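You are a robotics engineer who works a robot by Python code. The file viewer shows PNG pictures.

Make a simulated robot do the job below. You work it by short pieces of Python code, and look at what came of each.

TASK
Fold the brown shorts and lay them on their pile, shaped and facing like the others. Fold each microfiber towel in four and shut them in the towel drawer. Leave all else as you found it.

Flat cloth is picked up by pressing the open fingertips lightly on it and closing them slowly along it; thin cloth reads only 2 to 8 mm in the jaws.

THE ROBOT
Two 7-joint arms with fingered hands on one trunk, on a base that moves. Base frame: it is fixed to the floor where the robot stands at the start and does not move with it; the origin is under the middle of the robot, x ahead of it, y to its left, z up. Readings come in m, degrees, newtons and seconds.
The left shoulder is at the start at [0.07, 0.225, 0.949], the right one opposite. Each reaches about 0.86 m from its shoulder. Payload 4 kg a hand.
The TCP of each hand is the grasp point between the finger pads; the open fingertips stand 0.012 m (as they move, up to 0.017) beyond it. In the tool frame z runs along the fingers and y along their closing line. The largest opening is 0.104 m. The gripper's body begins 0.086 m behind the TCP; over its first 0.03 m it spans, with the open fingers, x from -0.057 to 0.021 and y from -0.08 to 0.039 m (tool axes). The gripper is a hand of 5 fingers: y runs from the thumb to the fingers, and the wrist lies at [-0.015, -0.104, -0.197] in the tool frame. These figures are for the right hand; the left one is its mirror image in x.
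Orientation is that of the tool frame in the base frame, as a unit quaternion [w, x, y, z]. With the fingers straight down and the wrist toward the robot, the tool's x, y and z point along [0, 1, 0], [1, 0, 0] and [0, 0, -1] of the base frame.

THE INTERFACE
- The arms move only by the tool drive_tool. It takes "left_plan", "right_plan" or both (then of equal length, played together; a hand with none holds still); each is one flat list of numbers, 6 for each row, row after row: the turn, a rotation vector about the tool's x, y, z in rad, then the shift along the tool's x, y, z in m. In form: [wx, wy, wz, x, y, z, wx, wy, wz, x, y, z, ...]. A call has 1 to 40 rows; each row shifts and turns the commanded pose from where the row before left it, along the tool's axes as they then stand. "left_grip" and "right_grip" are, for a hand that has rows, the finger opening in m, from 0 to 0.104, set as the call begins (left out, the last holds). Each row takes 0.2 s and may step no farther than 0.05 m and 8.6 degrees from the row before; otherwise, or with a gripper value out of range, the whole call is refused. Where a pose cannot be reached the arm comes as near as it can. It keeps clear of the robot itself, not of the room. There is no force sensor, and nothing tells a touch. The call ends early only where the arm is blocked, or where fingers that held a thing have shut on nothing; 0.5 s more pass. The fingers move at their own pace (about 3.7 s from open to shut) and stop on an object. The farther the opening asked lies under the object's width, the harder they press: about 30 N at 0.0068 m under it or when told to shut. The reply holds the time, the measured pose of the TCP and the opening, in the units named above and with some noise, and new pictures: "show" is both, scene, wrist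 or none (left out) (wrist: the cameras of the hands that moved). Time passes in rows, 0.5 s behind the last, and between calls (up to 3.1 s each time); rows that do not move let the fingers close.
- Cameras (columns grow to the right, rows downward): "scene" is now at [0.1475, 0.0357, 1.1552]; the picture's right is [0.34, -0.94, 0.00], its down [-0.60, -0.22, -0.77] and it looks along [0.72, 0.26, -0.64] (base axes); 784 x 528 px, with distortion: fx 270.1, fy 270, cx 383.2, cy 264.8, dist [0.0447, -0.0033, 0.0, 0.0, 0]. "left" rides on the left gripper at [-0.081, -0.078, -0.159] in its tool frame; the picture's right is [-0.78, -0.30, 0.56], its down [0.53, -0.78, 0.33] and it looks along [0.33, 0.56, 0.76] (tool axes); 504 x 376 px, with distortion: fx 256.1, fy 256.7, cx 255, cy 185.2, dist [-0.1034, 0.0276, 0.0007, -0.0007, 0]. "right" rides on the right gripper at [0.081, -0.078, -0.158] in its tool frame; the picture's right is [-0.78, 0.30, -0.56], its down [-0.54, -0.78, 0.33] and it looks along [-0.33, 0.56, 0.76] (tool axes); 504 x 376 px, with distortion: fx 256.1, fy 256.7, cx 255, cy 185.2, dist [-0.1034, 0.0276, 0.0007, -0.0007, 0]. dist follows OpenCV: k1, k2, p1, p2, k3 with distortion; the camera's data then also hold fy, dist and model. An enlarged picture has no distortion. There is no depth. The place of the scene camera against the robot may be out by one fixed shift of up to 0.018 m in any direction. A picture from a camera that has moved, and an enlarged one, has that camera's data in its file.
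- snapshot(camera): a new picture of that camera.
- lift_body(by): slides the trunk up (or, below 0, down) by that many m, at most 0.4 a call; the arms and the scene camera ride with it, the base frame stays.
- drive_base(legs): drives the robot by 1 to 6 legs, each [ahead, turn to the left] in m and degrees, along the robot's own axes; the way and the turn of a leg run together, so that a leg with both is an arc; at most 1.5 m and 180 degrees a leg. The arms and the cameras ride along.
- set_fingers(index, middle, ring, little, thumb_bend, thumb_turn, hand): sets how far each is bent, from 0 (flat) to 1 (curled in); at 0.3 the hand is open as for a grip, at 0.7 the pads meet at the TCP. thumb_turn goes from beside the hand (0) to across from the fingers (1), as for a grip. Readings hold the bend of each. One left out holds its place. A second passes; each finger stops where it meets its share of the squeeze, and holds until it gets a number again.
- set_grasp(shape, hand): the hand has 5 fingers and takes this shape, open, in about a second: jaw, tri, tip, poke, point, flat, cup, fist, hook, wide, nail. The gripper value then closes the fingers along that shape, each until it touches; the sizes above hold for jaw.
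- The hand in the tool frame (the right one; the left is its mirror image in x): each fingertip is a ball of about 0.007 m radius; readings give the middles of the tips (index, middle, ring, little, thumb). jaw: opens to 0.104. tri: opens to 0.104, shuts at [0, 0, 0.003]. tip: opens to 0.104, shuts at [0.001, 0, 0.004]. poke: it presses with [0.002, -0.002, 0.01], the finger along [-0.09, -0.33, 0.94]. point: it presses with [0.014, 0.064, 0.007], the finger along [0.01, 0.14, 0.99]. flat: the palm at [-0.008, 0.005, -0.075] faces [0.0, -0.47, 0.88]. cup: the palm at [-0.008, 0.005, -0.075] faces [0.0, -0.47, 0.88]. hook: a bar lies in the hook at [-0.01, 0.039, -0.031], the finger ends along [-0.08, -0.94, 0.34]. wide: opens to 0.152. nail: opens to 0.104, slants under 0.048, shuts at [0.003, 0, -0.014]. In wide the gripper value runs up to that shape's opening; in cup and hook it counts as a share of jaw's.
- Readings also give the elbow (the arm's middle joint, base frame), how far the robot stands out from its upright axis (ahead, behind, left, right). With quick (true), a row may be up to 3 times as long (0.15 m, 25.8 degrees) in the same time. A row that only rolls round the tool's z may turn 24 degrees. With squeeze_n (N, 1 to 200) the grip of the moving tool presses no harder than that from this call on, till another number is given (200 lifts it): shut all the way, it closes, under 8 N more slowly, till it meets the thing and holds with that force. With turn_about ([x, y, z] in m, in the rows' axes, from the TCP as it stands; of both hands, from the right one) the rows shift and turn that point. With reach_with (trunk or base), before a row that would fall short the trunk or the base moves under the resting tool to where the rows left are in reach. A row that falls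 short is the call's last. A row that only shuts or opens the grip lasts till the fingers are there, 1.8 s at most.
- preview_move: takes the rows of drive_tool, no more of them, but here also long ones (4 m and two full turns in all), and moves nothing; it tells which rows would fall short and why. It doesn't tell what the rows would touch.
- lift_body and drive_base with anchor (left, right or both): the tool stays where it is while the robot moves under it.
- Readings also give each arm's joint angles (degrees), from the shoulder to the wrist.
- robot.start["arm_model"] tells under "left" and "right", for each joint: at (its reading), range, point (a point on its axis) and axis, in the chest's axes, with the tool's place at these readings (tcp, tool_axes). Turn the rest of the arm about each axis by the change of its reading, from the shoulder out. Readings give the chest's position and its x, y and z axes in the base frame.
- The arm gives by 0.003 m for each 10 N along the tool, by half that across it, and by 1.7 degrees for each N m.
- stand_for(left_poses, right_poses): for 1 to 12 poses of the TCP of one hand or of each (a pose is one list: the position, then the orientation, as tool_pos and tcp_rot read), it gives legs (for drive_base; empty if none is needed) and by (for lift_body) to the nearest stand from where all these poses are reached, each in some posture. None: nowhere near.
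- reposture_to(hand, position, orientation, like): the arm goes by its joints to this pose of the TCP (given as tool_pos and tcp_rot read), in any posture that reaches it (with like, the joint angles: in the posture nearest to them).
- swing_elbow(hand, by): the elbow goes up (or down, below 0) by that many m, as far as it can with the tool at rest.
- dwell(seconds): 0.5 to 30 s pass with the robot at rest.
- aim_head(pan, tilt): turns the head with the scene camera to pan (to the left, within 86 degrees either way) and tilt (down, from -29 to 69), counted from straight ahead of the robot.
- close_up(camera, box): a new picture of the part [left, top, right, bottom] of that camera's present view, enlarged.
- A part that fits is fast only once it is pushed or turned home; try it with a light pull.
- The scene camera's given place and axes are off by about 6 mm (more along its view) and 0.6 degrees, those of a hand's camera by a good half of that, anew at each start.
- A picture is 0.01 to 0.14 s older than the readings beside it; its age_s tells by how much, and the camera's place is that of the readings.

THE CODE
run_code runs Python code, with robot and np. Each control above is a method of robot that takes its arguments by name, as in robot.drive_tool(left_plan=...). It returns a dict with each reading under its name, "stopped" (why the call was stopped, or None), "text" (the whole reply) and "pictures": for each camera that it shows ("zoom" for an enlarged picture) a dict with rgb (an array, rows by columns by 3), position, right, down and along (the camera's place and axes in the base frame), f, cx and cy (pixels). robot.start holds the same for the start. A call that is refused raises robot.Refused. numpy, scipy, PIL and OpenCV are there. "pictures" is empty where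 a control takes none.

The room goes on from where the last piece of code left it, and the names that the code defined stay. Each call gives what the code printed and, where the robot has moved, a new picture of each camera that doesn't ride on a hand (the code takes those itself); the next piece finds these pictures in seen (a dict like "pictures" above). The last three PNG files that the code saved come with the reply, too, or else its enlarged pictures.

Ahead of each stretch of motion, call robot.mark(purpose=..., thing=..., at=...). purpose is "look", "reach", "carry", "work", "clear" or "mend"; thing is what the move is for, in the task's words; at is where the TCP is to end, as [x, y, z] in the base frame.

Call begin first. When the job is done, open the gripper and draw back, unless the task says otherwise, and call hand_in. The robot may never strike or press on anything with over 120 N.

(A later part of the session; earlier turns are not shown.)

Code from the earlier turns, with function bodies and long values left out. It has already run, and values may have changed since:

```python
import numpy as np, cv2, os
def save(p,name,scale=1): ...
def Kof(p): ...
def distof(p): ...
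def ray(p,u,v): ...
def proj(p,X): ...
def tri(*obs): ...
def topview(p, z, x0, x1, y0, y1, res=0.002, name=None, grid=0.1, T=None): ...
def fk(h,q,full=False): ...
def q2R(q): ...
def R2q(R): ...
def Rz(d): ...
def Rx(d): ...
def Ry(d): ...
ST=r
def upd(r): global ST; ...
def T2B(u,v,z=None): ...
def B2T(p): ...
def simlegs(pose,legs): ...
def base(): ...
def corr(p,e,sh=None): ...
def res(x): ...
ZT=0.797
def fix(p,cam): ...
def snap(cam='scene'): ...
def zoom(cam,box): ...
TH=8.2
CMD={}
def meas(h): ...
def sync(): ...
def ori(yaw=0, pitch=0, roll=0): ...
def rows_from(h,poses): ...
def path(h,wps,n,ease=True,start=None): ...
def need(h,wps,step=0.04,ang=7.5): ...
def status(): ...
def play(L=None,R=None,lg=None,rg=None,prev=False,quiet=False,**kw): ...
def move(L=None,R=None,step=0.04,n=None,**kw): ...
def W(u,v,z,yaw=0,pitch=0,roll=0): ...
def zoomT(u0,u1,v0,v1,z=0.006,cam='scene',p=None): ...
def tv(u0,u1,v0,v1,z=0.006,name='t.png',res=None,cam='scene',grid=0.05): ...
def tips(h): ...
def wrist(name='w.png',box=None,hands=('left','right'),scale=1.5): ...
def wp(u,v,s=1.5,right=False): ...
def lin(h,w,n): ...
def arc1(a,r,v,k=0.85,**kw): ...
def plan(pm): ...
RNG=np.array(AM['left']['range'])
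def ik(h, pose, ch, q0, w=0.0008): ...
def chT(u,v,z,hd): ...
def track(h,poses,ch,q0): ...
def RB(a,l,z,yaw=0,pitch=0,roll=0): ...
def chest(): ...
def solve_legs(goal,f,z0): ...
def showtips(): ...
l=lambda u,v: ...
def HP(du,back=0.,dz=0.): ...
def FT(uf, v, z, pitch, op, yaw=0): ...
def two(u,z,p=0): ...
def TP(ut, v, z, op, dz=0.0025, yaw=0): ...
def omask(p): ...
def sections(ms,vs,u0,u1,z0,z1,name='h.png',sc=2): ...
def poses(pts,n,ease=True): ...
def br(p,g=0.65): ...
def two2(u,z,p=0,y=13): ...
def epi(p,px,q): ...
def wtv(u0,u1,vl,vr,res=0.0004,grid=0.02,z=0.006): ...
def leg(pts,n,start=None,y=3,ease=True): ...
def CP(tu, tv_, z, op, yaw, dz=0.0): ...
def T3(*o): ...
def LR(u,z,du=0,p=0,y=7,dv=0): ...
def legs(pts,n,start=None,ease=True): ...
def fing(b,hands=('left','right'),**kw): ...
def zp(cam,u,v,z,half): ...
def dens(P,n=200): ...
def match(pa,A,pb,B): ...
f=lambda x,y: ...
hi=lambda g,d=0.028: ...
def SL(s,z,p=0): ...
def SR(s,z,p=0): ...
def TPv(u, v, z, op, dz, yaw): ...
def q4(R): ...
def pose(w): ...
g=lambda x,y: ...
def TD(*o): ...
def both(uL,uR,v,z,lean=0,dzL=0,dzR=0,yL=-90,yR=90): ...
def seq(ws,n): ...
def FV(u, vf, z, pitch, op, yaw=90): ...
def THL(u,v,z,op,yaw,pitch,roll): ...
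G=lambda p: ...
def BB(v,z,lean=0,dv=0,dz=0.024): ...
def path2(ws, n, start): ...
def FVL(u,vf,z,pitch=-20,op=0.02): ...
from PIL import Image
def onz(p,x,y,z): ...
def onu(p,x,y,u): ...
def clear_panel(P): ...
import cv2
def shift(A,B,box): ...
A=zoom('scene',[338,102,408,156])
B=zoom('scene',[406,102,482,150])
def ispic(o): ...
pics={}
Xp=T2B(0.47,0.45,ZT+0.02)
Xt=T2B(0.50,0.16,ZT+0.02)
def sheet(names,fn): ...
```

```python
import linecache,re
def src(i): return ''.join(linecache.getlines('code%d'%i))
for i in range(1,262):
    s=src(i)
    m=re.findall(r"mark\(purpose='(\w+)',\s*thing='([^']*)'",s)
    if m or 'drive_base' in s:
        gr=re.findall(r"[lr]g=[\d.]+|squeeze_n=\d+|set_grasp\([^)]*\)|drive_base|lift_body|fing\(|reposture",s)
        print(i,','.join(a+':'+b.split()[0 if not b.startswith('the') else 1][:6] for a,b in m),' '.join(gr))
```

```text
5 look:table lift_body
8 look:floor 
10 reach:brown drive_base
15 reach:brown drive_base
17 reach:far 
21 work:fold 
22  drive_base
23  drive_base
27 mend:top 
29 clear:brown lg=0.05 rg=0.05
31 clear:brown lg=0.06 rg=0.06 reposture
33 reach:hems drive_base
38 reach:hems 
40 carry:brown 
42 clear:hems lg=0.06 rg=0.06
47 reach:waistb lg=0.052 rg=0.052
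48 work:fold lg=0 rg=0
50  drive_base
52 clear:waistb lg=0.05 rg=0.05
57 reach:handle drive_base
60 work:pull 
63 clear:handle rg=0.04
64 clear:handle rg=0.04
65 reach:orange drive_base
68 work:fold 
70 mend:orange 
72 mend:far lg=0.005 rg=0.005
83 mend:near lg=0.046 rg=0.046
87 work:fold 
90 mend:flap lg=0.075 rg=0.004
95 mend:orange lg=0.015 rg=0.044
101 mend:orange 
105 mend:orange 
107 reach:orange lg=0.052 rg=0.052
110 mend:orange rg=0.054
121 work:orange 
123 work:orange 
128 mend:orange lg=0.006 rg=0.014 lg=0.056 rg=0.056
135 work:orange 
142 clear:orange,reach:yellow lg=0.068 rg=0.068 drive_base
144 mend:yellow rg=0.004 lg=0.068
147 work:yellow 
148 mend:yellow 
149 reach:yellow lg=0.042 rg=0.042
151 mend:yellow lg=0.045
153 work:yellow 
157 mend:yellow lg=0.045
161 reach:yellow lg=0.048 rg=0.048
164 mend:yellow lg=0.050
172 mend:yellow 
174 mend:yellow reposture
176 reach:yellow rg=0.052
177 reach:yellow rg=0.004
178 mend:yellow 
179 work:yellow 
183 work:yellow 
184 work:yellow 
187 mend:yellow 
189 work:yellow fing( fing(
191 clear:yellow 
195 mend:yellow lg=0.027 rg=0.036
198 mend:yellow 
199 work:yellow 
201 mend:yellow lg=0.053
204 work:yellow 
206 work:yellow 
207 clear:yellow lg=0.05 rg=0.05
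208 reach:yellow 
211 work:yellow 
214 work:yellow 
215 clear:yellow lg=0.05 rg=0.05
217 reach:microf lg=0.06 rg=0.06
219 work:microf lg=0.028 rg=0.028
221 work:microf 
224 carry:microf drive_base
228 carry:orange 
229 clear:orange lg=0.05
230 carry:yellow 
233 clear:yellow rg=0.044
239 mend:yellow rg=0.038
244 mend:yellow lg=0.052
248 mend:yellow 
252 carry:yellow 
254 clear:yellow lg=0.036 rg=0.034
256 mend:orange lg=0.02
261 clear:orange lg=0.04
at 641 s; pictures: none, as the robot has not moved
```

```python
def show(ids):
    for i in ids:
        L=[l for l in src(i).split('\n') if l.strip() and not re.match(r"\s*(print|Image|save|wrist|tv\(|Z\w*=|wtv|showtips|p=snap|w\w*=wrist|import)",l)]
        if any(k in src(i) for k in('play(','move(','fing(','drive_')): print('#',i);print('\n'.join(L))
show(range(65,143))
```

```text
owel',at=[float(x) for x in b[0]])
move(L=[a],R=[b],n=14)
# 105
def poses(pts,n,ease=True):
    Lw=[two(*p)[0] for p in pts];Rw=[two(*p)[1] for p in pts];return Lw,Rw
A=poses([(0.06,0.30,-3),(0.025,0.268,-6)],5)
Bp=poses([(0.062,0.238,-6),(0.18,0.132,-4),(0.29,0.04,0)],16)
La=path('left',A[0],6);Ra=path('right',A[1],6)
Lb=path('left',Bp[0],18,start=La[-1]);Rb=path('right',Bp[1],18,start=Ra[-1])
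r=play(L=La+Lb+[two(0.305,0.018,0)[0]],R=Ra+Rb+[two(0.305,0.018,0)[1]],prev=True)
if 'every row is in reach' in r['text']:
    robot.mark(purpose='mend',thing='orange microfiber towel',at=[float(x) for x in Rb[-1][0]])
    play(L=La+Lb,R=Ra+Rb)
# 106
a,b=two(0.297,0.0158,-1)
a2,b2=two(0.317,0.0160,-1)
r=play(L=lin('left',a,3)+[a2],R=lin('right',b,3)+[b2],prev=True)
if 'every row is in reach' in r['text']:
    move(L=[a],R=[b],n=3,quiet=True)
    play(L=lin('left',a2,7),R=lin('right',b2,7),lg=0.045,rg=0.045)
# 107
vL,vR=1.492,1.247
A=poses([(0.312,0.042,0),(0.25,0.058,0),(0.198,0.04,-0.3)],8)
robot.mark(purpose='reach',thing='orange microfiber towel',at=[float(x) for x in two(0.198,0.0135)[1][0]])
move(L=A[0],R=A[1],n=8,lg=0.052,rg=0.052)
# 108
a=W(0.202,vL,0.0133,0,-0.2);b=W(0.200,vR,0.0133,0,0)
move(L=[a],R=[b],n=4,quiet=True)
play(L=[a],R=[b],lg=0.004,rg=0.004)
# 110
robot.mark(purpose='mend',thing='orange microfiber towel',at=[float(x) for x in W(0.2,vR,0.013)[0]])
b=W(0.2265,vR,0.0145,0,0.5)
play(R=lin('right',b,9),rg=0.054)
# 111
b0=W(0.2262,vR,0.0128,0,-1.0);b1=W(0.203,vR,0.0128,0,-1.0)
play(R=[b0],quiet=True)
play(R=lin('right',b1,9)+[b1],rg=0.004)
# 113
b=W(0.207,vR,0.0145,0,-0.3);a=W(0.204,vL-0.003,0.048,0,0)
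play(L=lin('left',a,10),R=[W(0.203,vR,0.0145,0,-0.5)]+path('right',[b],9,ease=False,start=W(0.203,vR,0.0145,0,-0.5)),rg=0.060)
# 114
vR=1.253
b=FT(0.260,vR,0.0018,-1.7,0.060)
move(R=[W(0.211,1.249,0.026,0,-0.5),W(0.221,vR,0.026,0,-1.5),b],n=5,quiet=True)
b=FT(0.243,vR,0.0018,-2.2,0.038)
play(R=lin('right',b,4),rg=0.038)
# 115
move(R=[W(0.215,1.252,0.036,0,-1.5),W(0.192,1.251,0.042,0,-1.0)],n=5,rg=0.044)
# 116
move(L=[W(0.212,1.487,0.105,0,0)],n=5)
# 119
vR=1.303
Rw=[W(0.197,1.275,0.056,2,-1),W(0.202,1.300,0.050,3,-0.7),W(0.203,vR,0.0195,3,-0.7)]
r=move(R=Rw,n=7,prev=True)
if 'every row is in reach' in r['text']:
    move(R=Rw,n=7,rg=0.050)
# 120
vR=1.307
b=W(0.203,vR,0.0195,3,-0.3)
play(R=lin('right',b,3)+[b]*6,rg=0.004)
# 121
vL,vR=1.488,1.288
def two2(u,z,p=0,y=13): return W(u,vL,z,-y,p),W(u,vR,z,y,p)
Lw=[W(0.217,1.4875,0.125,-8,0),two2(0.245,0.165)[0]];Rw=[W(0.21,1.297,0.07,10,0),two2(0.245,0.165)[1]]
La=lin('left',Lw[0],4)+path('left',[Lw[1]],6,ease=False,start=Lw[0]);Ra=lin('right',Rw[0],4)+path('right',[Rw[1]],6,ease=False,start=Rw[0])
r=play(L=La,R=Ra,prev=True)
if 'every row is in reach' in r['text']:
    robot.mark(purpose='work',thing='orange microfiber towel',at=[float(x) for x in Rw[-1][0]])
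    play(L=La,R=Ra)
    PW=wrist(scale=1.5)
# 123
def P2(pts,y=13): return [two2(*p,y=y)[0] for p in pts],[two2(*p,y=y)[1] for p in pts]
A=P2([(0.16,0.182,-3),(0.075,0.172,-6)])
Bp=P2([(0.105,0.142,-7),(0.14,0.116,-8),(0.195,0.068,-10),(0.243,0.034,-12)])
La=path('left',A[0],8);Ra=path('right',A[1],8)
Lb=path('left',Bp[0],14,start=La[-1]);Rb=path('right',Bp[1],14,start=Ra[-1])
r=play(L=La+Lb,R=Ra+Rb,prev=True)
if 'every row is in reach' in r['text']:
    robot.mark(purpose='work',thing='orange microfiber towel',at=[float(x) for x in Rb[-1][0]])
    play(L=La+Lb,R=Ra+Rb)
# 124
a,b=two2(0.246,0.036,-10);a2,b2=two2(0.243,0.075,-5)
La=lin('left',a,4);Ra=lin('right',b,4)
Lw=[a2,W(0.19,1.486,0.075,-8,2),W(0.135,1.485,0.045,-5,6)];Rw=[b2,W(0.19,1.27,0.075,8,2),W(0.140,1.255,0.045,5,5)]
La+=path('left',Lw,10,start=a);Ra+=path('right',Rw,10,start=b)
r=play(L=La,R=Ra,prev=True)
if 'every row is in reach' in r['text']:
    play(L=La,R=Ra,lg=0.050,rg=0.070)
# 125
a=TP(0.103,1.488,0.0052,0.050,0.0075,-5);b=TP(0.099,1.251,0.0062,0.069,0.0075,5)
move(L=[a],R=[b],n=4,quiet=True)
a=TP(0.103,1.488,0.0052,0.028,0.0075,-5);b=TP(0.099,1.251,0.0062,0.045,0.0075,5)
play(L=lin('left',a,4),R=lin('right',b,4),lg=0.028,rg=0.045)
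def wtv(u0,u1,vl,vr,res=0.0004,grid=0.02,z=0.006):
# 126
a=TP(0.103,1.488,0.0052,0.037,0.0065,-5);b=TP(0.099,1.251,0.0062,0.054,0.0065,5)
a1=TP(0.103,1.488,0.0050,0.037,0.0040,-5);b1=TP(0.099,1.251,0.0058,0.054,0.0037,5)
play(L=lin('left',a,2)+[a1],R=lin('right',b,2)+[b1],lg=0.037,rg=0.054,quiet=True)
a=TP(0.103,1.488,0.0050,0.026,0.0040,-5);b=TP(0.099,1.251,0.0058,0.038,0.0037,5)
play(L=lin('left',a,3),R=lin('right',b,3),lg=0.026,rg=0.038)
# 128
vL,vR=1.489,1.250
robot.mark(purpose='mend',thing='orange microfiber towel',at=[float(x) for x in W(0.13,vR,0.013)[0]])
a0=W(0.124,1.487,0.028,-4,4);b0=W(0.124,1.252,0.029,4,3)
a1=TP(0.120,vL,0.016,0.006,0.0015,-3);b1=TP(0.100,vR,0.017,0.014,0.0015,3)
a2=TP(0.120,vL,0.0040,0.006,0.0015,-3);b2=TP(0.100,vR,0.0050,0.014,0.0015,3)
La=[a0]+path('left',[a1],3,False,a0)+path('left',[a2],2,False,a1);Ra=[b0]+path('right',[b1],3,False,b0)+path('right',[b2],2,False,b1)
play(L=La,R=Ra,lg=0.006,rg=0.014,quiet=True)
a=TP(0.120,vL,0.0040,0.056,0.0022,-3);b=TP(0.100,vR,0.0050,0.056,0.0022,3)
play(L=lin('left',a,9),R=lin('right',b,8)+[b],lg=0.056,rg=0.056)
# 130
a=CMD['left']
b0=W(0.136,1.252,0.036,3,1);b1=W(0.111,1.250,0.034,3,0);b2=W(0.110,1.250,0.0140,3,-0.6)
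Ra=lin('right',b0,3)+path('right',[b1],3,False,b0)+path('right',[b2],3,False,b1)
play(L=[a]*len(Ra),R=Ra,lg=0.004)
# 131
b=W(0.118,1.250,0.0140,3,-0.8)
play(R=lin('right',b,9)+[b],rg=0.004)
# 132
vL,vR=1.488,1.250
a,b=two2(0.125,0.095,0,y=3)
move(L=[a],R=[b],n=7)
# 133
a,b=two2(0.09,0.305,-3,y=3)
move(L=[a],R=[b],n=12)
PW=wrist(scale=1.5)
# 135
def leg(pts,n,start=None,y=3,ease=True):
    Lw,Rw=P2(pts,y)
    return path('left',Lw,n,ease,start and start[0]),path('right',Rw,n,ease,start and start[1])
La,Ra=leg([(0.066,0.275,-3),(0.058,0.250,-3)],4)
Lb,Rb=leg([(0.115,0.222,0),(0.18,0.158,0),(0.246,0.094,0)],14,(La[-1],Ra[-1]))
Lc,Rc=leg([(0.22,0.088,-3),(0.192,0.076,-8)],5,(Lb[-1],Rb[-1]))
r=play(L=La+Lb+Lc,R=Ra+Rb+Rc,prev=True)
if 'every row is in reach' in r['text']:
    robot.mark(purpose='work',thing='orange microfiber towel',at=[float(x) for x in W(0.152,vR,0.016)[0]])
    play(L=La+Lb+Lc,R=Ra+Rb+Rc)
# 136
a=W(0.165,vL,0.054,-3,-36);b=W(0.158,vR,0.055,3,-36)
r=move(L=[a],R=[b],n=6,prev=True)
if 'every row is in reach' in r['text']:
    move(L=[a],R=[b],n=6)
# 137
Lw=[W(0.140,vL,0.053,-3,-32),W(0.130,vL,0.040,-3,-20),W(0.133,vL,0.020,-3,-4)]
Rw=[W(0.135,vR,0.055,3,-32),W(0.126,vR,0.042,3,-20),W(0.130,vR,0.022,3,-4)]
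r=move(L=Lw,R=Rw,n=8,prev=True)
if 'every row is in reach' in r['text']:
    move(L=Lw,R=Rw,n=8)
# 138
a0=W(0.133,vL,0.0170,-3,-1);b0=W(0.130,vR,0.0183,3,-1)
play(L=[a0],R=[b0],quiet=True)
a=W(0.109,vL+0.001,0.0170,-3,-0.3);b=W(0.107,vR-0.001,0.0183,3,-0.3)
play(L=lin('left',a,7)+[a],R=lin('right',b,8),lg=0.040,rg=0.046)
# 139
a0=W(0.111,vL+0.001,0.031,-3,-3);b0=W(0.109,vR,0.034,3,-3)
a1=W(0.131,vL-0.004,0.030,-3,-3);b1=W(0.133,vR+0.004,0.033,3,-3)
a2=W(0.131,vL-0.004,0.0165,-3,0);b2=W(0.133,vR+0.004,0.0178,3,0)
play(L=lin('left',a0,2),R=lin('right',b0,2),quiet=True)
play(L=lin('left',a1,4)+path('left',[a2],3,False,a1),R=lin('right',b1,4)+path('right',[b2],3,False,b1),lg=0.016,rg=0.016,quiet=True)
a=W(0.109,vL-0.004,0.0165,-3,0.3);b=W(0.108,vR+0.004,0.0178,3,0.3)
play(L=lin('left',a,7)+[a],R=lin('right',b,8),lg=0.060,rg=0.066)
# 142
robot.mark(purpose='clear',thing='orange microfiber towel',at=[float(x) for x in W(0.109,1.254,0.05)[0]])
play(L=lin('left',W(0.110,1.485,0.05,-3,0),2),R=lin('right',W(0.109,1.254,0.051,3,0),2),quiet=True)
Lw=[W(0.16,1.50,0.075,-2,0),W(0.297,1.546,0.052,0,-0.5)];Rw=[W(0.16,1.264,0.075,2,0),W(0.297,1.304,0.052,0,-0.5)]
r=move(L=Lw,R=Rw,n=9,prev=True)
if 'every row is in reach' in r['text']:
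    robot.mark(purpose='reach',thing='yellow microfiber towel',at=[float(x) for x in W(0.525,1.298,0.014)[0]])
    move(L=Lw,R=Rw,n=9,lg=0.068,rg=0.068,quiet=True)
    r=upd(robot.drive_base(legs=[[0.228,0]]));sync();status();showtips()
at 641 s; pictures: none, as the robot has not moved
```

```python
Rw=[W(-0.19,0.175,0.06,25,42),W(-0.12,0.19,0.17,25,15)]
P=path('right',Rw,10)
r=play(None,P,prev=True)
goal=np.r_[T2B(-0.255,0.68)[:2],TH]
lg_=solve_legs(goal,lambda z:[[0.05,z[0]],[z[1],0],[0.05,z[2]]],[45,0.33,-47])
c=chest();print(lg_)
for k in range(1,4):
    s=simlegs(c,lg_[:k]);print(B2T(np.r_[s[:2],0])[:2].round(3),round(s[2]-TH,1))
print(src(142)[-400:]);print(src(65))
```

```text
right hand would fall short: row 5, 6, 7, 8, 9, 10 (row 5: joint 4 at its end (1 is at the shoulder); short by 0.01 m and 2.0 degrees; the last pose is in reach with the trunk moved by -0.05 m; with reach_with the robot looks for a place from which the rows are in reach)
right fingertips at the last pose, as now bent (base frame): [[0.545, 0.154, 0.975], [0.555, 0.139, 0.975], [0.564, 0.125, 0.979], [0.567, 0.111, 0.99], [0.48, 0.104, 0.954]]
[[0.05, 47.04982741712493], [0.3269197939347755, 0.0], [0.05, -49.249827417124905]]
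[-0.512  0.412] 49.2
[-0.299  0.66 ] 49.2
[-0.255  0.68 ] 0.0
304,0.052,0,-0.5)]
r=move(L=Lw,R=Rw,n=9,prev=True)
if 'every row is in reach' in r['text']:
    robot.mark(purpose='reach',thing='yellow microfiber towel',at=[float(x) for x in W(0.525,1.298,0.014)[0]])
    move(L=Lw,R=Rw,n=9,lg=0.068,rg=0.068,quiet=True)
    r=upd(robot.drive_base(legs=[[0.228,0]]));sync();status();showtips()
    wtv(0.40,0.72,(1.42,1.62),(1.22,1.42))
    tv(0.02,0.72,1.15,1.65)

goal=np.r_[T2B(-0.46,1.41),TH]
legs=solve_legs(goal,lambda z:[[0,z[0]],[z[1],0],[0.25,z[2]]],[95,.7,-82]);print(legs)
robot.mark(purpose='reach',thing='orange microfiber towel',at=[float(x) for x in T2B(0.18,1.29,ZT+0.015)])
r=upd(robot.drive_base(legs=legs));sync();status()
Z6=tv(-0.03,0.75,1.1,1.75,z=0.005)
at 641 s; pictures: scene
```

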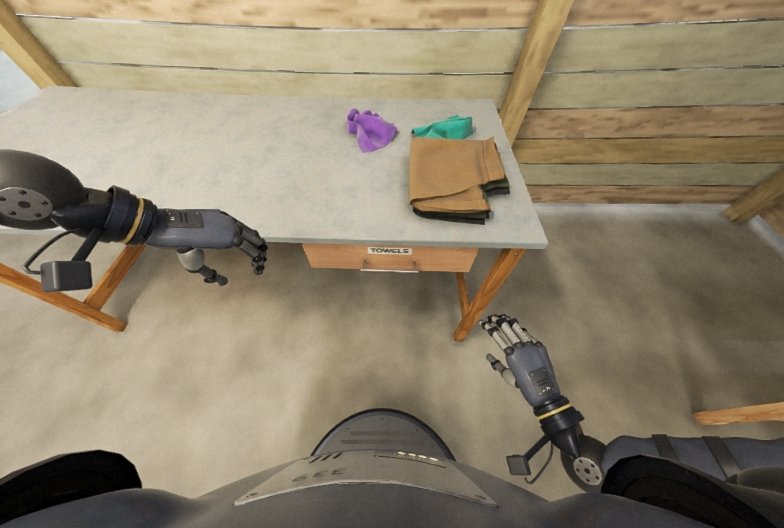

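```python
for w in ([W(-0.15,0.19,0.05,28,38),W(-0.07,0.23,0.165,35,10)],[W(-0.14,0.19,0.04,30,35),W(-0.06,0.25,0.165,40,5)],[W(-0.13,0.19,0.05,25,40),W(-0.04,0.22,0.165,25,12)]):
    P=path('right',w,11);r=play(None,P,prev=True)
    if 'every row is in reach' in r['text']: break
```

```text
every row is in reach
right fingertips at the last pose, as now bent (base frame): [[0.584, 0.206, 0.966], [0.596, 0.193, 0.966], [0.608, 0.181, 0.97], [0.614, 0.168, 0.981], [0.527, 0.144, 0.952]]
at 641 s; pictures: scene
```

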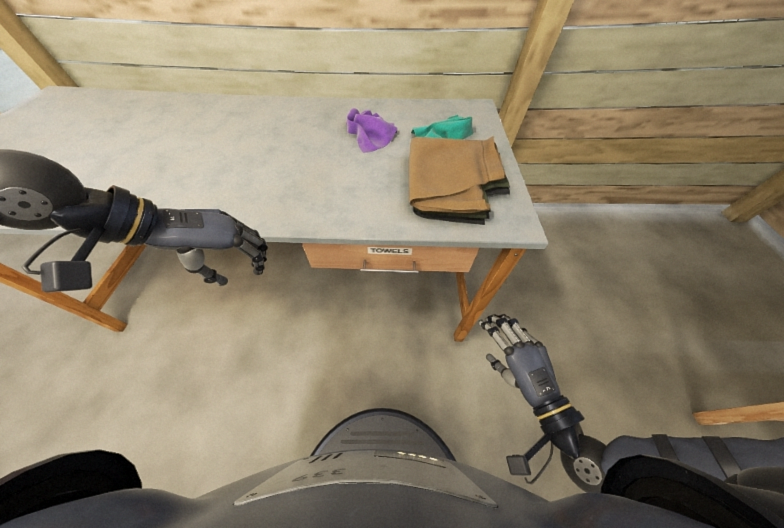

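```python
robot.mark(purpose='reach',thing='purple microfiber towel',at=[float(x) for x in T2B(0.40,0.49,ZT+0.015)])
r=play(None,P,rg=0.05,quiet=True)
lg_=solve_legs(goal,lambda z:[[0.05,z[0]],[z[1],0],[0.05,z[2]]],[45,0.33,-47])
r=upd(robot.drive_base(legs=lg_));sync();status();print(r['stopped'])
ZA=tv(0.33,0.66,0.08,0.64,z=0.01)
Image.fromarray(ZA['rgb']).save('a.png')
p=snap('right');Image.fromarray(p['rgb']).resize((1008,752)).save('b.png')
```

```text
left T [0.1207 0.916  0.941 ] err [0. 0. 0.] ang 0.0 open 0.0387 bend [0.55, 0.55, 0.55, 0.55, 0.55, 1.0] q [79.6, 84.9, -80.4, 133.0, 99.6, -54.3, -17.9] elb [-0.1369  1.2334  1.138 ]
right T [0.2242 0.501  0.9625] err [0. 0. 0.] ang 0.0 open 0.0496 bend [0.51, 0.51, 0.51, 0.51, 0.52, 1.0] q [28.3, 35.2, -10.9, 130.4, 51.4, -92.3, 9.9] elb [-0.0395  0.2687  0.914 ]
t 653.3 stopped None base [-0.2555  0.6809  1.1435] hdg -0.3
None
at 653 s; pictures: scene, t.png, a.png, b.png
```

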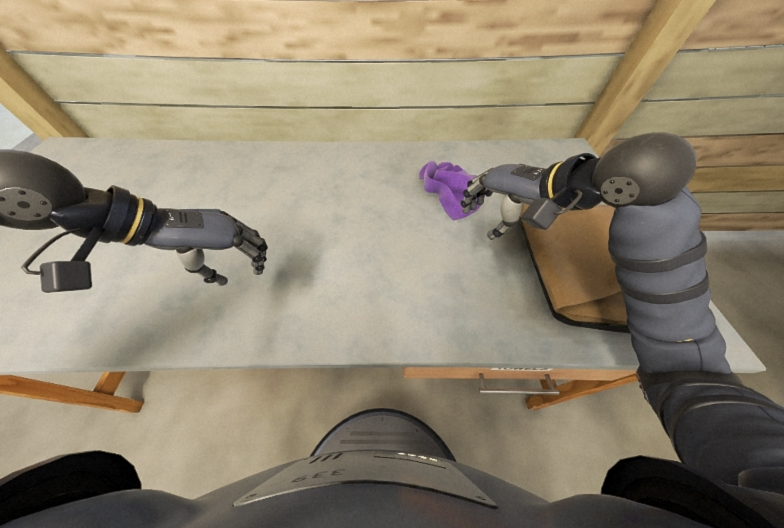

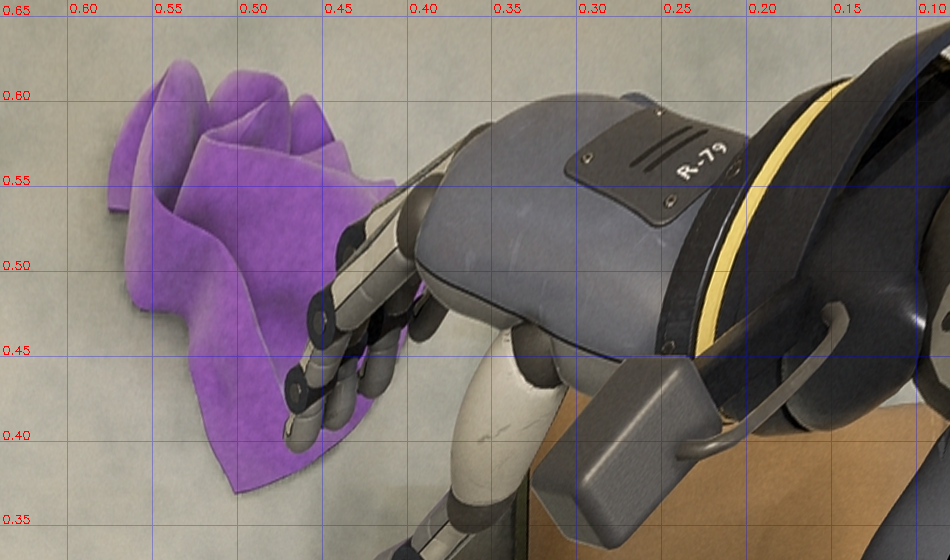

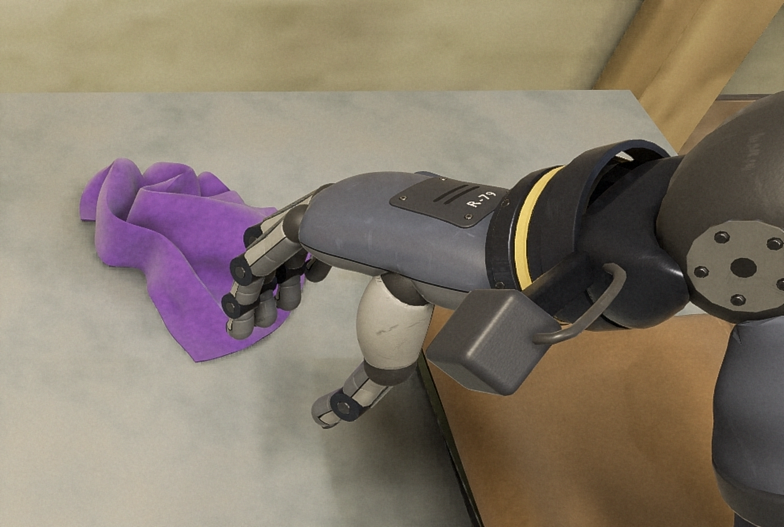

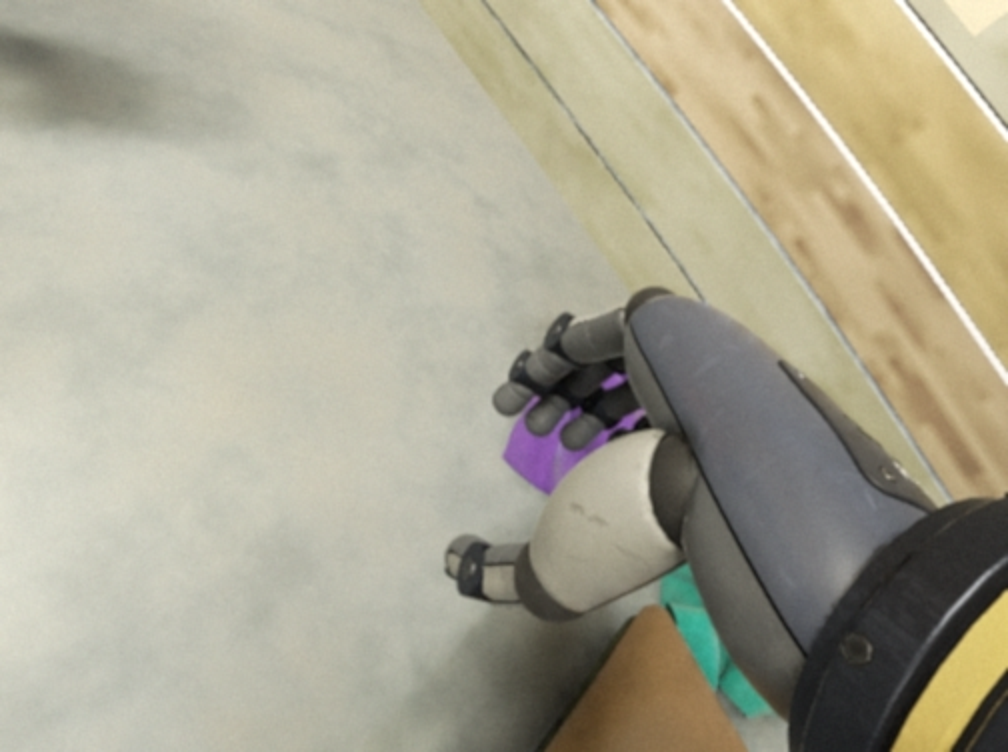

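```python
Z6=pics['Z6']
o=[onz(Z6,x-784,y-527,ZT+0.002) for x,y in [(1021,973),(1363,967),(1333,742),(1064,745)]]
y_=[onz(Z6,x-784,y-527,ZT+0.002) for x,y in [(1053,720),(1312,717),(1296,580),(1082,582)]]
for c in (o,y_): print([round(float(np.linalg.norm(c[i]-c[(i+1)%4])),3) for i in range(4)])
Sx=zoom('scene',[410,150,500,230]);Image.fromarray(Sx['rgb']).save('a.png')
Lx=zp('left',0.47,0.48,0.02,50);Image.fromarray(Lx['rgb']).resize((1008,752),Image.LANCZOS).save('b.png')
print('corner',T3((ZA,196,362),(p,504/2,456/2)),T3((ZA,196,362),(A,290,492)))
ch=list(ST['chest position'])+[base()[2]]
g0=TP(0.384,0.499,0.003,0.044,0.0012,-15)
track('right',[W(0.32,0.5,0.11,10,5),g0],ch,ST['right_joint angles'])
track('right',[CMD['right'],W(0.32,0.5,0.11,10,5),g0],ch,[72,18,-88,85,38,-72,72])
print(RNG)
```

```text
[0.3, 0.303, 0.303, 0.305]
[0.301, 0.306, 0.303, 0.307]
corner (array([ 0.3906,  0.4938, -0.0099]), array([0.0018, 0.0018])) (array([0.3775, 0.4976, 0.0014]), array([0.0004, 0.0004]))
right [0.32 0.5  0.91] [ 35.  25. -23. 112.  26. -91.  22.] err 0.000 0.0 elb [0.   0.32 0.91]
right [0.41 0.49 0.81] [ 41.  14. -29.  81.   6. -81.  39.] err 0.000 0.0 elb [0.04 0.38 0.91]
right [0.22 0.5  0.96] [ 80.  69. -79. 130.  62. -53.  36.] err 0.000 0.0 elb [-0.05  0.15  1.12]
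right [0.32 0.5  0.91] [ 76.  51. -82. 112.  47. -65.  57.] err 0.000 0.0 elb [0.03 0.21 1.09]
right [0.41 0.49 0.81] [ 71.  33. -84.  81.  38. -68.  73.] err 0.000 0.0 elb [0.08 0.29 1.05]
[[ -66.  170.]
 [ -23.  147.]
 [-147.  147.]
 [   2.  144.]
 [-164.  164.]
 [-115.  115.]
 [-172.  172.]]
at 653 s; pictures: a.png, b.png
```

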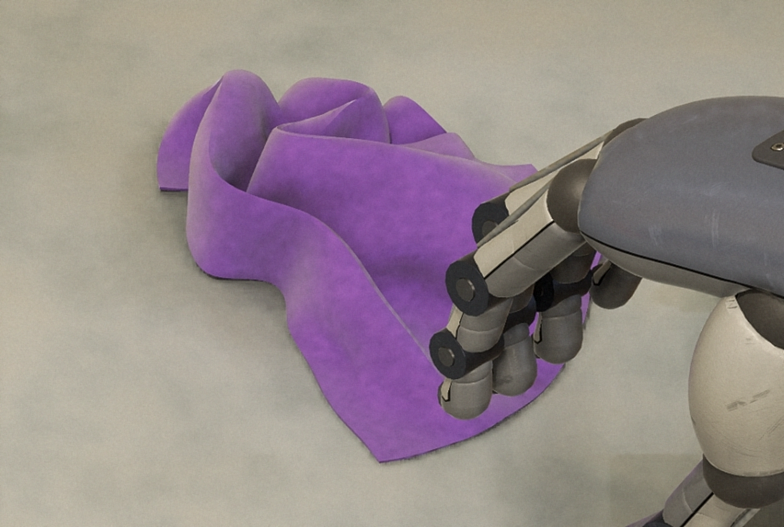

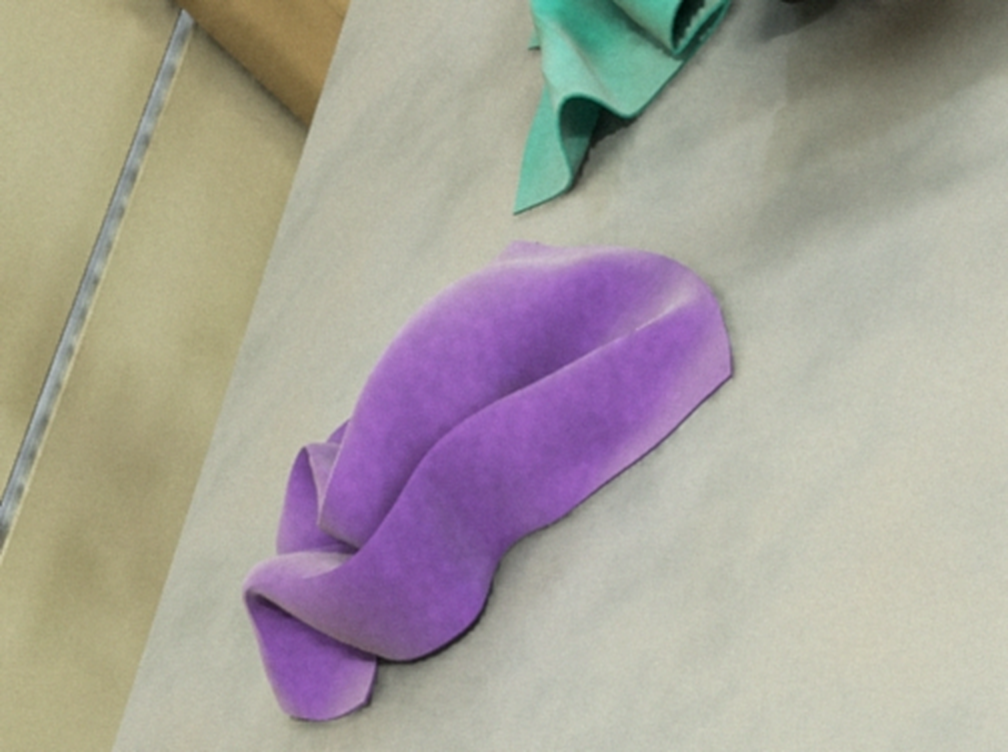

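```python
C1=np.array([0.375,0.500])
def corner_pinch(c,yaw,inside,op,z=0.003,dz=0.0012,side=0.):
    d=np.array([np.cos(np.radians(yaw)),np.sin(np.radians(yaw))]);n=np.array([-d[1],d[0]]);t=c+d*inside+n*side
    return TP(t[0],t[1],z,op,dz,yaw)
g0=corner_pinch(C1,-15,0.012,0.046)
robot.mark(purpose='reach',thing='purple microfiber towel',at=[float(x) for x in g0[0]])
r=upd(robot.swing_elbow(hand='right',by=0.16));status()
P=path('right',[W(0.35,0.497,0.11,3,3),hi(g0,0.045)],11)
r=play(None,P+path('right',[g0],4,start=P[-1]),prev=True)
if 'every row is in reach' in r['text']:
    play(None,P,rg=0.046);showtips()
    Rx_=zp('right',0.39,0.495,0.0,80);Image.fromarray(Rx_['rgb']).resize((1008,752),Image.LANCZOS).save('a.png')
    Lx=zp('left',0.41,0.49,0.02,40);Image.fromarray(Lx['rgb']).resize((1008,752),Image.LANCZOS).save('b.png')
    Sx=zoom('scene',[410,155,510,230]);Image.fromarray(Sx['rgb']).save('c.png')
```

```text
left T [0.1203 0.9163 0.9409] err [-0.0005  0.0003 -0.0001] ang 0.2 open 0.0387 bend [0.55, 0.55, 0.55, 0.55, 0.55, 1.0] q [79.6, 84.9, -80.5, 133.0, 99.5, -54.3, -17.9] elb [-0.1369  1.2334  1.138 ]
right T [0.2238 0.5012 0.9625] err [-0.0004  0.0002  0.    ] ang 0.2 open 0.0496 bend [0.51, 0.51, 0.51, 0.51, 0.52, 1.0] q [55.4, 64.9, -51.4, 130.4, 61.3, -62.3, 30.0] elb [-0.0515  0.1643  1.066 ]
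t 654.9 stopped None base [-0.256   0.6812  1.1436] hdg -0.3
every row is in reach
right fingertips at the last pose, as now bent (base frame): [[1.034, 0.5, 0.808], [1.032, 0.484, 0.808], [1.031, 0.468, 0.812], [1.03, 0.452, 0.824], [0.968, 0.502, 0.807]]
left T [0.1204 0.9163 0.9411] err [-0.0004  0.0003  0.0001] ang 0.2 open 0.0387 bend [0.55, 0.55, 0.55, 0.55, 0.55, 1.0] q [79.7, 84.9, -80.4, 133.0, 99.6, -54.3, -17.9] elb [-0.1369  1.2334  1.138 ]
right T [0.4154 0.4899 0.8556] err [-0.0006  0.0009  0.    ] ang 0.3 open 0.0456 bend [0.52, 0.52, 0.52, 0.52, 0.52, 1.0] q [61.1, 31.3, -61.4, 83.9, 31.3, -78.8, 60.1] elb [0.0741 0.2998 1.011 ]
t 657.7 stopped None base [-0.2559  0.6812  1.1434] hdg -0.3
left [[0.127  0.8892 0.1333]
 [0.1425 0.8975 0.1329]
 [0.1582 0.904  0.1366]
 [0.1081 0.9416 0.1347]] [[-0.0067, 0.0271, 0.0039], [0.0109, 0.0269, 0.0043], [0.0278, 0.0284, 0.0006], [0.0432, 0.0295, -0.0114], [0.0008, -0.0281, 0.0023]]
right [[0.4463 0.4879 0.0481]
 [0.4412 0.4707 0.0483]
 [0.4383 0.4563 0.0514]
 [0.3854 0.4991 0.0472]] [[0.006, 0.0303, 0.0042], [-0.0119, 0.0298, 0.0039], [-0.0266, 0.0308, 0.0008], [-0.0431, 0.0331, -0.013], [0.0012, -0.0314, 0.0037]]
at 658 s; pictures: scene, a.png, b.png, c.png
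```

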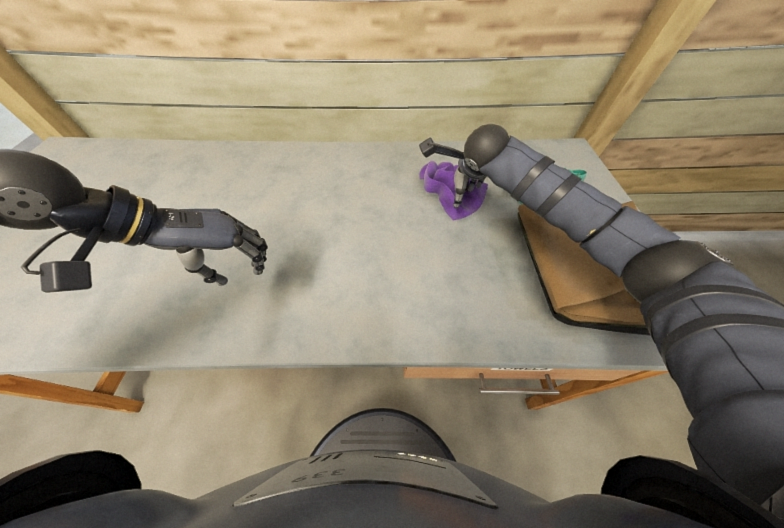

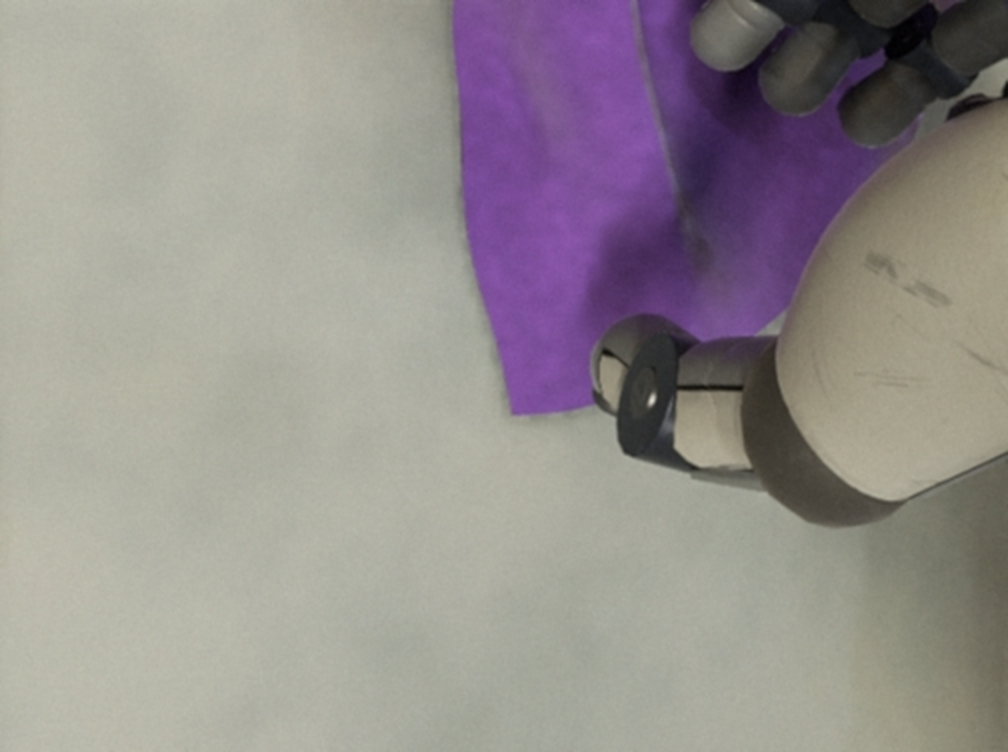

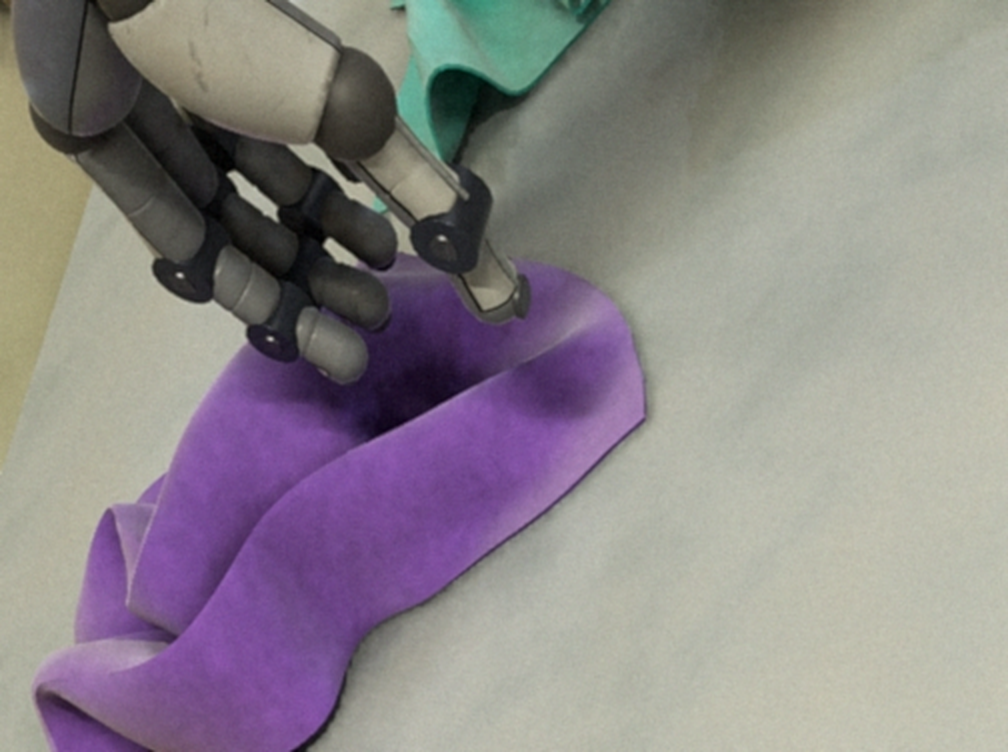

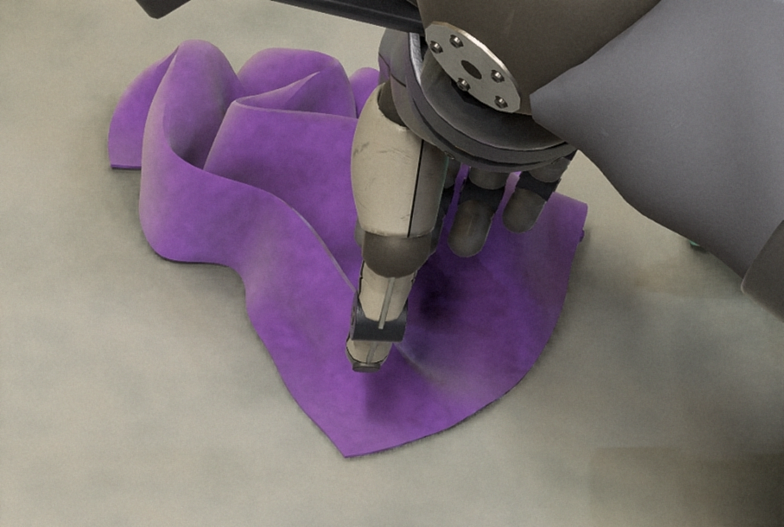

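```python
g2=lambda x,y:((x+.5)/2-.5,(y+.5)/2-.5)
print('C1',T3((Rx_,*g2(512,414)),(Sx,347,458),(Lx,*g2(645,420))),T3((Rx_,*g2(512,414)),(Lx,*g2(645,420))))
# ridge line
print(match(Rx_,[g2(636,20),g2(650,100),g2(668,170),g2(690,235)],Lx,[g2(*q) for q in [(220,575),(262,520),(300,482),(350,455),(420,420),(490,382),(540,355),(600,325)]]))
print('left edge',[onz(Rx_,*g2(*q),ZT+0.003)[:2] for q in [(512,414),(470,260),(462,150),(453,10)]])
print('right edge',[onz(Sx,*q,ZT+0.003)[:2] for q in [(347,458),(420,440),(480,410),(530,365)]])
```

```text
C1 (array([0.3796, 0.4967, 0.001 ]), array([0.0008, 0.0018, 0.0017])) (array([0.3799, 0.4971, 0.0025]), array([0.0008, 0.0008]))
[[0.4528 0.4954 0.0316 0.0001]
 [0.4393 0.4872 0.0261 0.0001]
 [0.4279 0.4783 0.0206 0.0001]
 [0.4176 0.4673 0.0137 0.0001]]
left edge [array([0.3793, 0.4966]), array([0.4058, 0.5104]), array([0.4268, 0.5162]), array([0.4557, 0.524 ])]
right edge [array([0.3751, 0.4982]), array([0.3845, 0.4695]), array([0.4004, 0.4442]), array([0.425 , 0.4206])]
at 658 s; pictures: none, as the robot has not moved
```

```python
C1=np.array([0.379,0.497])
g0=corner_pinch(C1,-10,0.008,0.040)
play(None,path('right',[hi(g0,0.010)],5),rg=0.040);showtips()
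Lx2=zp('left',0.41,0.49,0.02,40);Sx2=zoom('scene',[410,155,510,230])
Image.fromarray(np.hstack([Lx['rgb'],Lx2['rgb']])).resize((1512,564),Image.LANCZOS).save('a.png')
Image.fromarray(np.hstack([Sx['rgb'],Sx2['rgb']])).save('b.png')
```

```text
left T [0.1205 0.9163 0.941 ] err [-0.0003  0.0002  0.    ] ang 0.2 open 0.0387 bend [0.55, 0.55, 0.55, 0.55, 0.55, 1.0] q [79.7, 84.9, -80.4, 133.0, 99.6, -54.3, -17.9] elb [-0.1369  1.2334  1.138 ]
right T [0.4137 0.4916 0.8206] err [-0.0002  0.0008  0.    ] ang 0.2 open 0.0409 bend [0.55, 0.55, 0.54, 0.55, 0.53, 1.0] q [58.1, 31.8, -62.3, 82.5, 31.1, -72.3, 56.3] elb [0.0647 0.2981 0.998 ]
t 659.0 stopped None base [-0.2557  0.6812  1.1434] hdg -0.3
left [[0.1271 0.8891 0.1332]
 [0.1426 0.8975 0.1328]
 [0.1583 0.904  0.1365]
 [0.1082 0.9416 0.1346]] [[-0.0067, 0.0271, 0.0039], [0.0109, 0.0269, 0.0043], [0.0278, 0.0284, 0.0006], [0.0432, 0.0295, -0.0114], [0.0008, -0.0281, 0.0023]]
right [[0.4413 0.4926 0.0134]
 [0.438  0.4751 0.0134]
 [0.4365 0.4601 0.018 ]
 [0.3853 0.4962 0.0132]] [[0.0057, 0.0269, 0.0037], [-0.0121, 0.0267, 0.0037], [-0.0271, 0.0279, -0.0009], [-0.0416, 0.0297, -0.0113], [-0.0004, -0.0288, 0.0028]]
at 659 s; pictures: scene, a.png, b.png
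```

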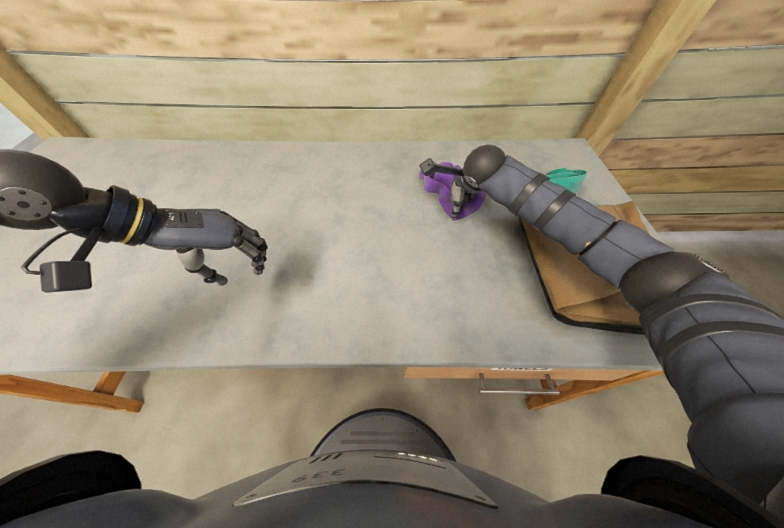

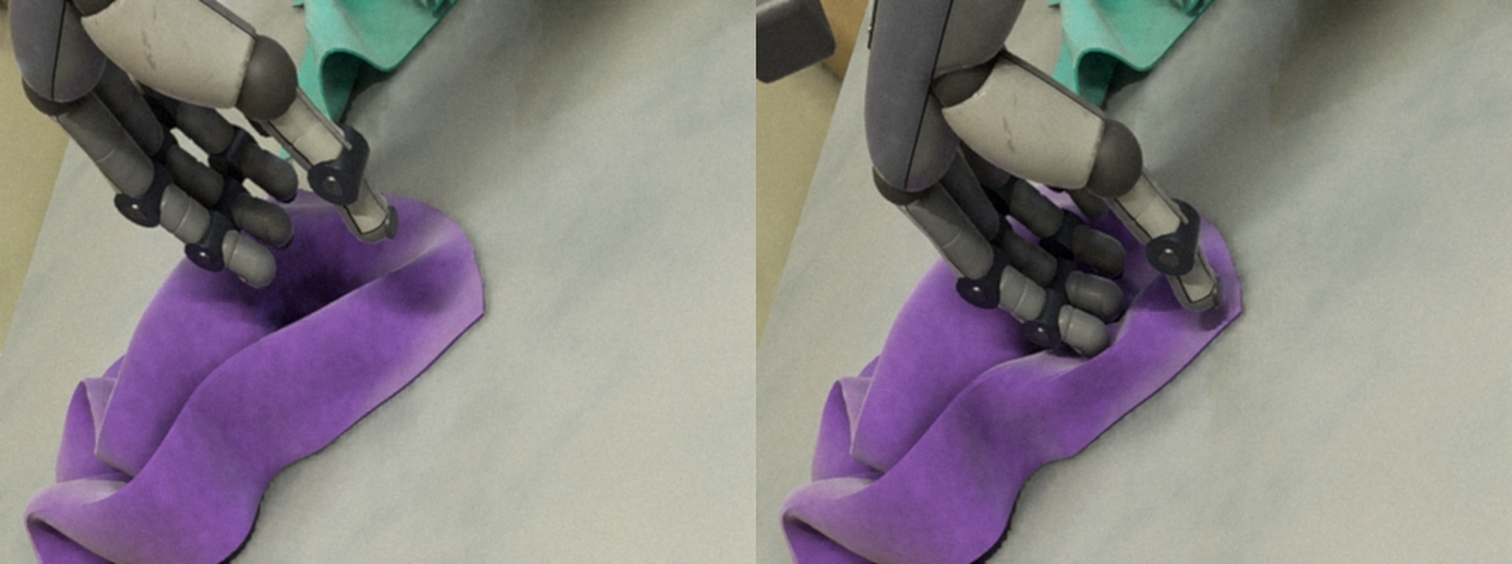

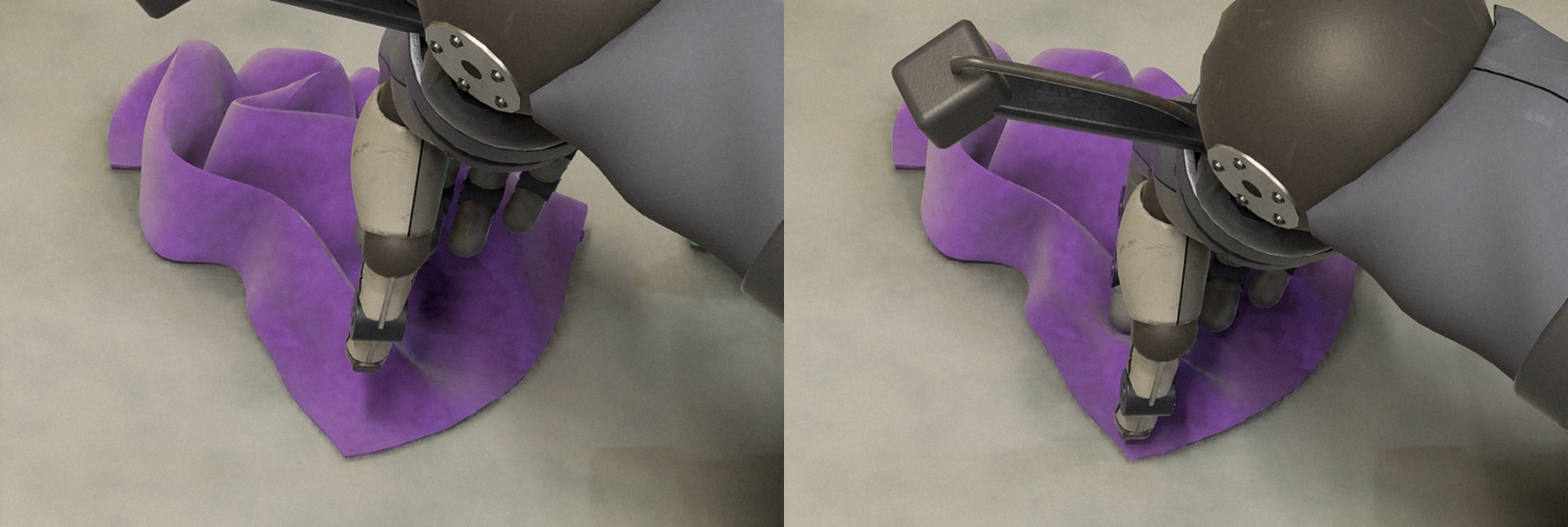

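```python
g0=corner_pinch(C1,-10,0.010,0.040,z=0.0028,dz=0.0014)
play(None,[hi(g0,0.004),g0],quiet=True)
play(None,[g0]*8,rg=0.002);showtips()
Lx2=zp('left',0.41,0.49,0.02,30);Sx2=zoom('scene',[430,180,490,225])
Rx_=zp('right',0.41,0.495,0.01,60)
Image.fromarray(np.hstack([Lx2['rgb'],Rx_['rgb']])).resize((1512,564),Image.LANCZOS).save('a.png')
Image.fromarray(Sx2['rgb']).save('b.png')
```

```text
left T [0.1202 0.9165 0.9411] err [-0.0005  0.0005  0.0001] ang 0.2 open 0.0387 bend [0.55, 0.55, 0.55, 0.55, 0.55, 1.0] q [79.7, 84.9, -80.4, 133.0, 99.6, -54.3, -17.9] elb [-0.1379  1.2336  1.138 ]
right T [0.4159 0.4915 0.8125] err [0.0001 0.001  0.002 ] ang 0.3 open 0.0 bend [0.71, 0.72, 0.72, 0.72, 0.7, 1.0] q [57.5, 31.3, -62.4, 81.3, 30.5, -71.0, 56.2] elb [0.065  0.3001 0.995 ]
t 663.6 stopped None base [-0.2562  0.6814  1.1434] hdg -0.3
left [[0.1268 0.8894 0.1333]
 [0.1423 0.8977 0.1329]
 [0.158  0.9042 0.1366]
 [0.1079 0.9418 0.1347]] [[-0.0067, 0.0271, 0.0039], [0.0109, 0.0269, 0.0043], [0.0278, 0.0284, 0.0006], [0.0432, 0.0295, -0.0114], [0.0008, -0.0281, 0.0023]]
right [[0.419  0.4975 0.0039]
 [0.4123 0.4802 0.0044]
 [0.4123 0.4642 0.0086]
 [0.417  0.4894 0.0084]] [[0.0064, 0.0019, 0.0047], [-0.0118, -0.0017, 0.004], [-0.0275, 0.0011, -0.0002], [-0.0417, 0.0016, -0.0118], [-0.0019, 0.0014, 0.0001]]
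at 665 s; pictures: scene, a.png, b.png
```

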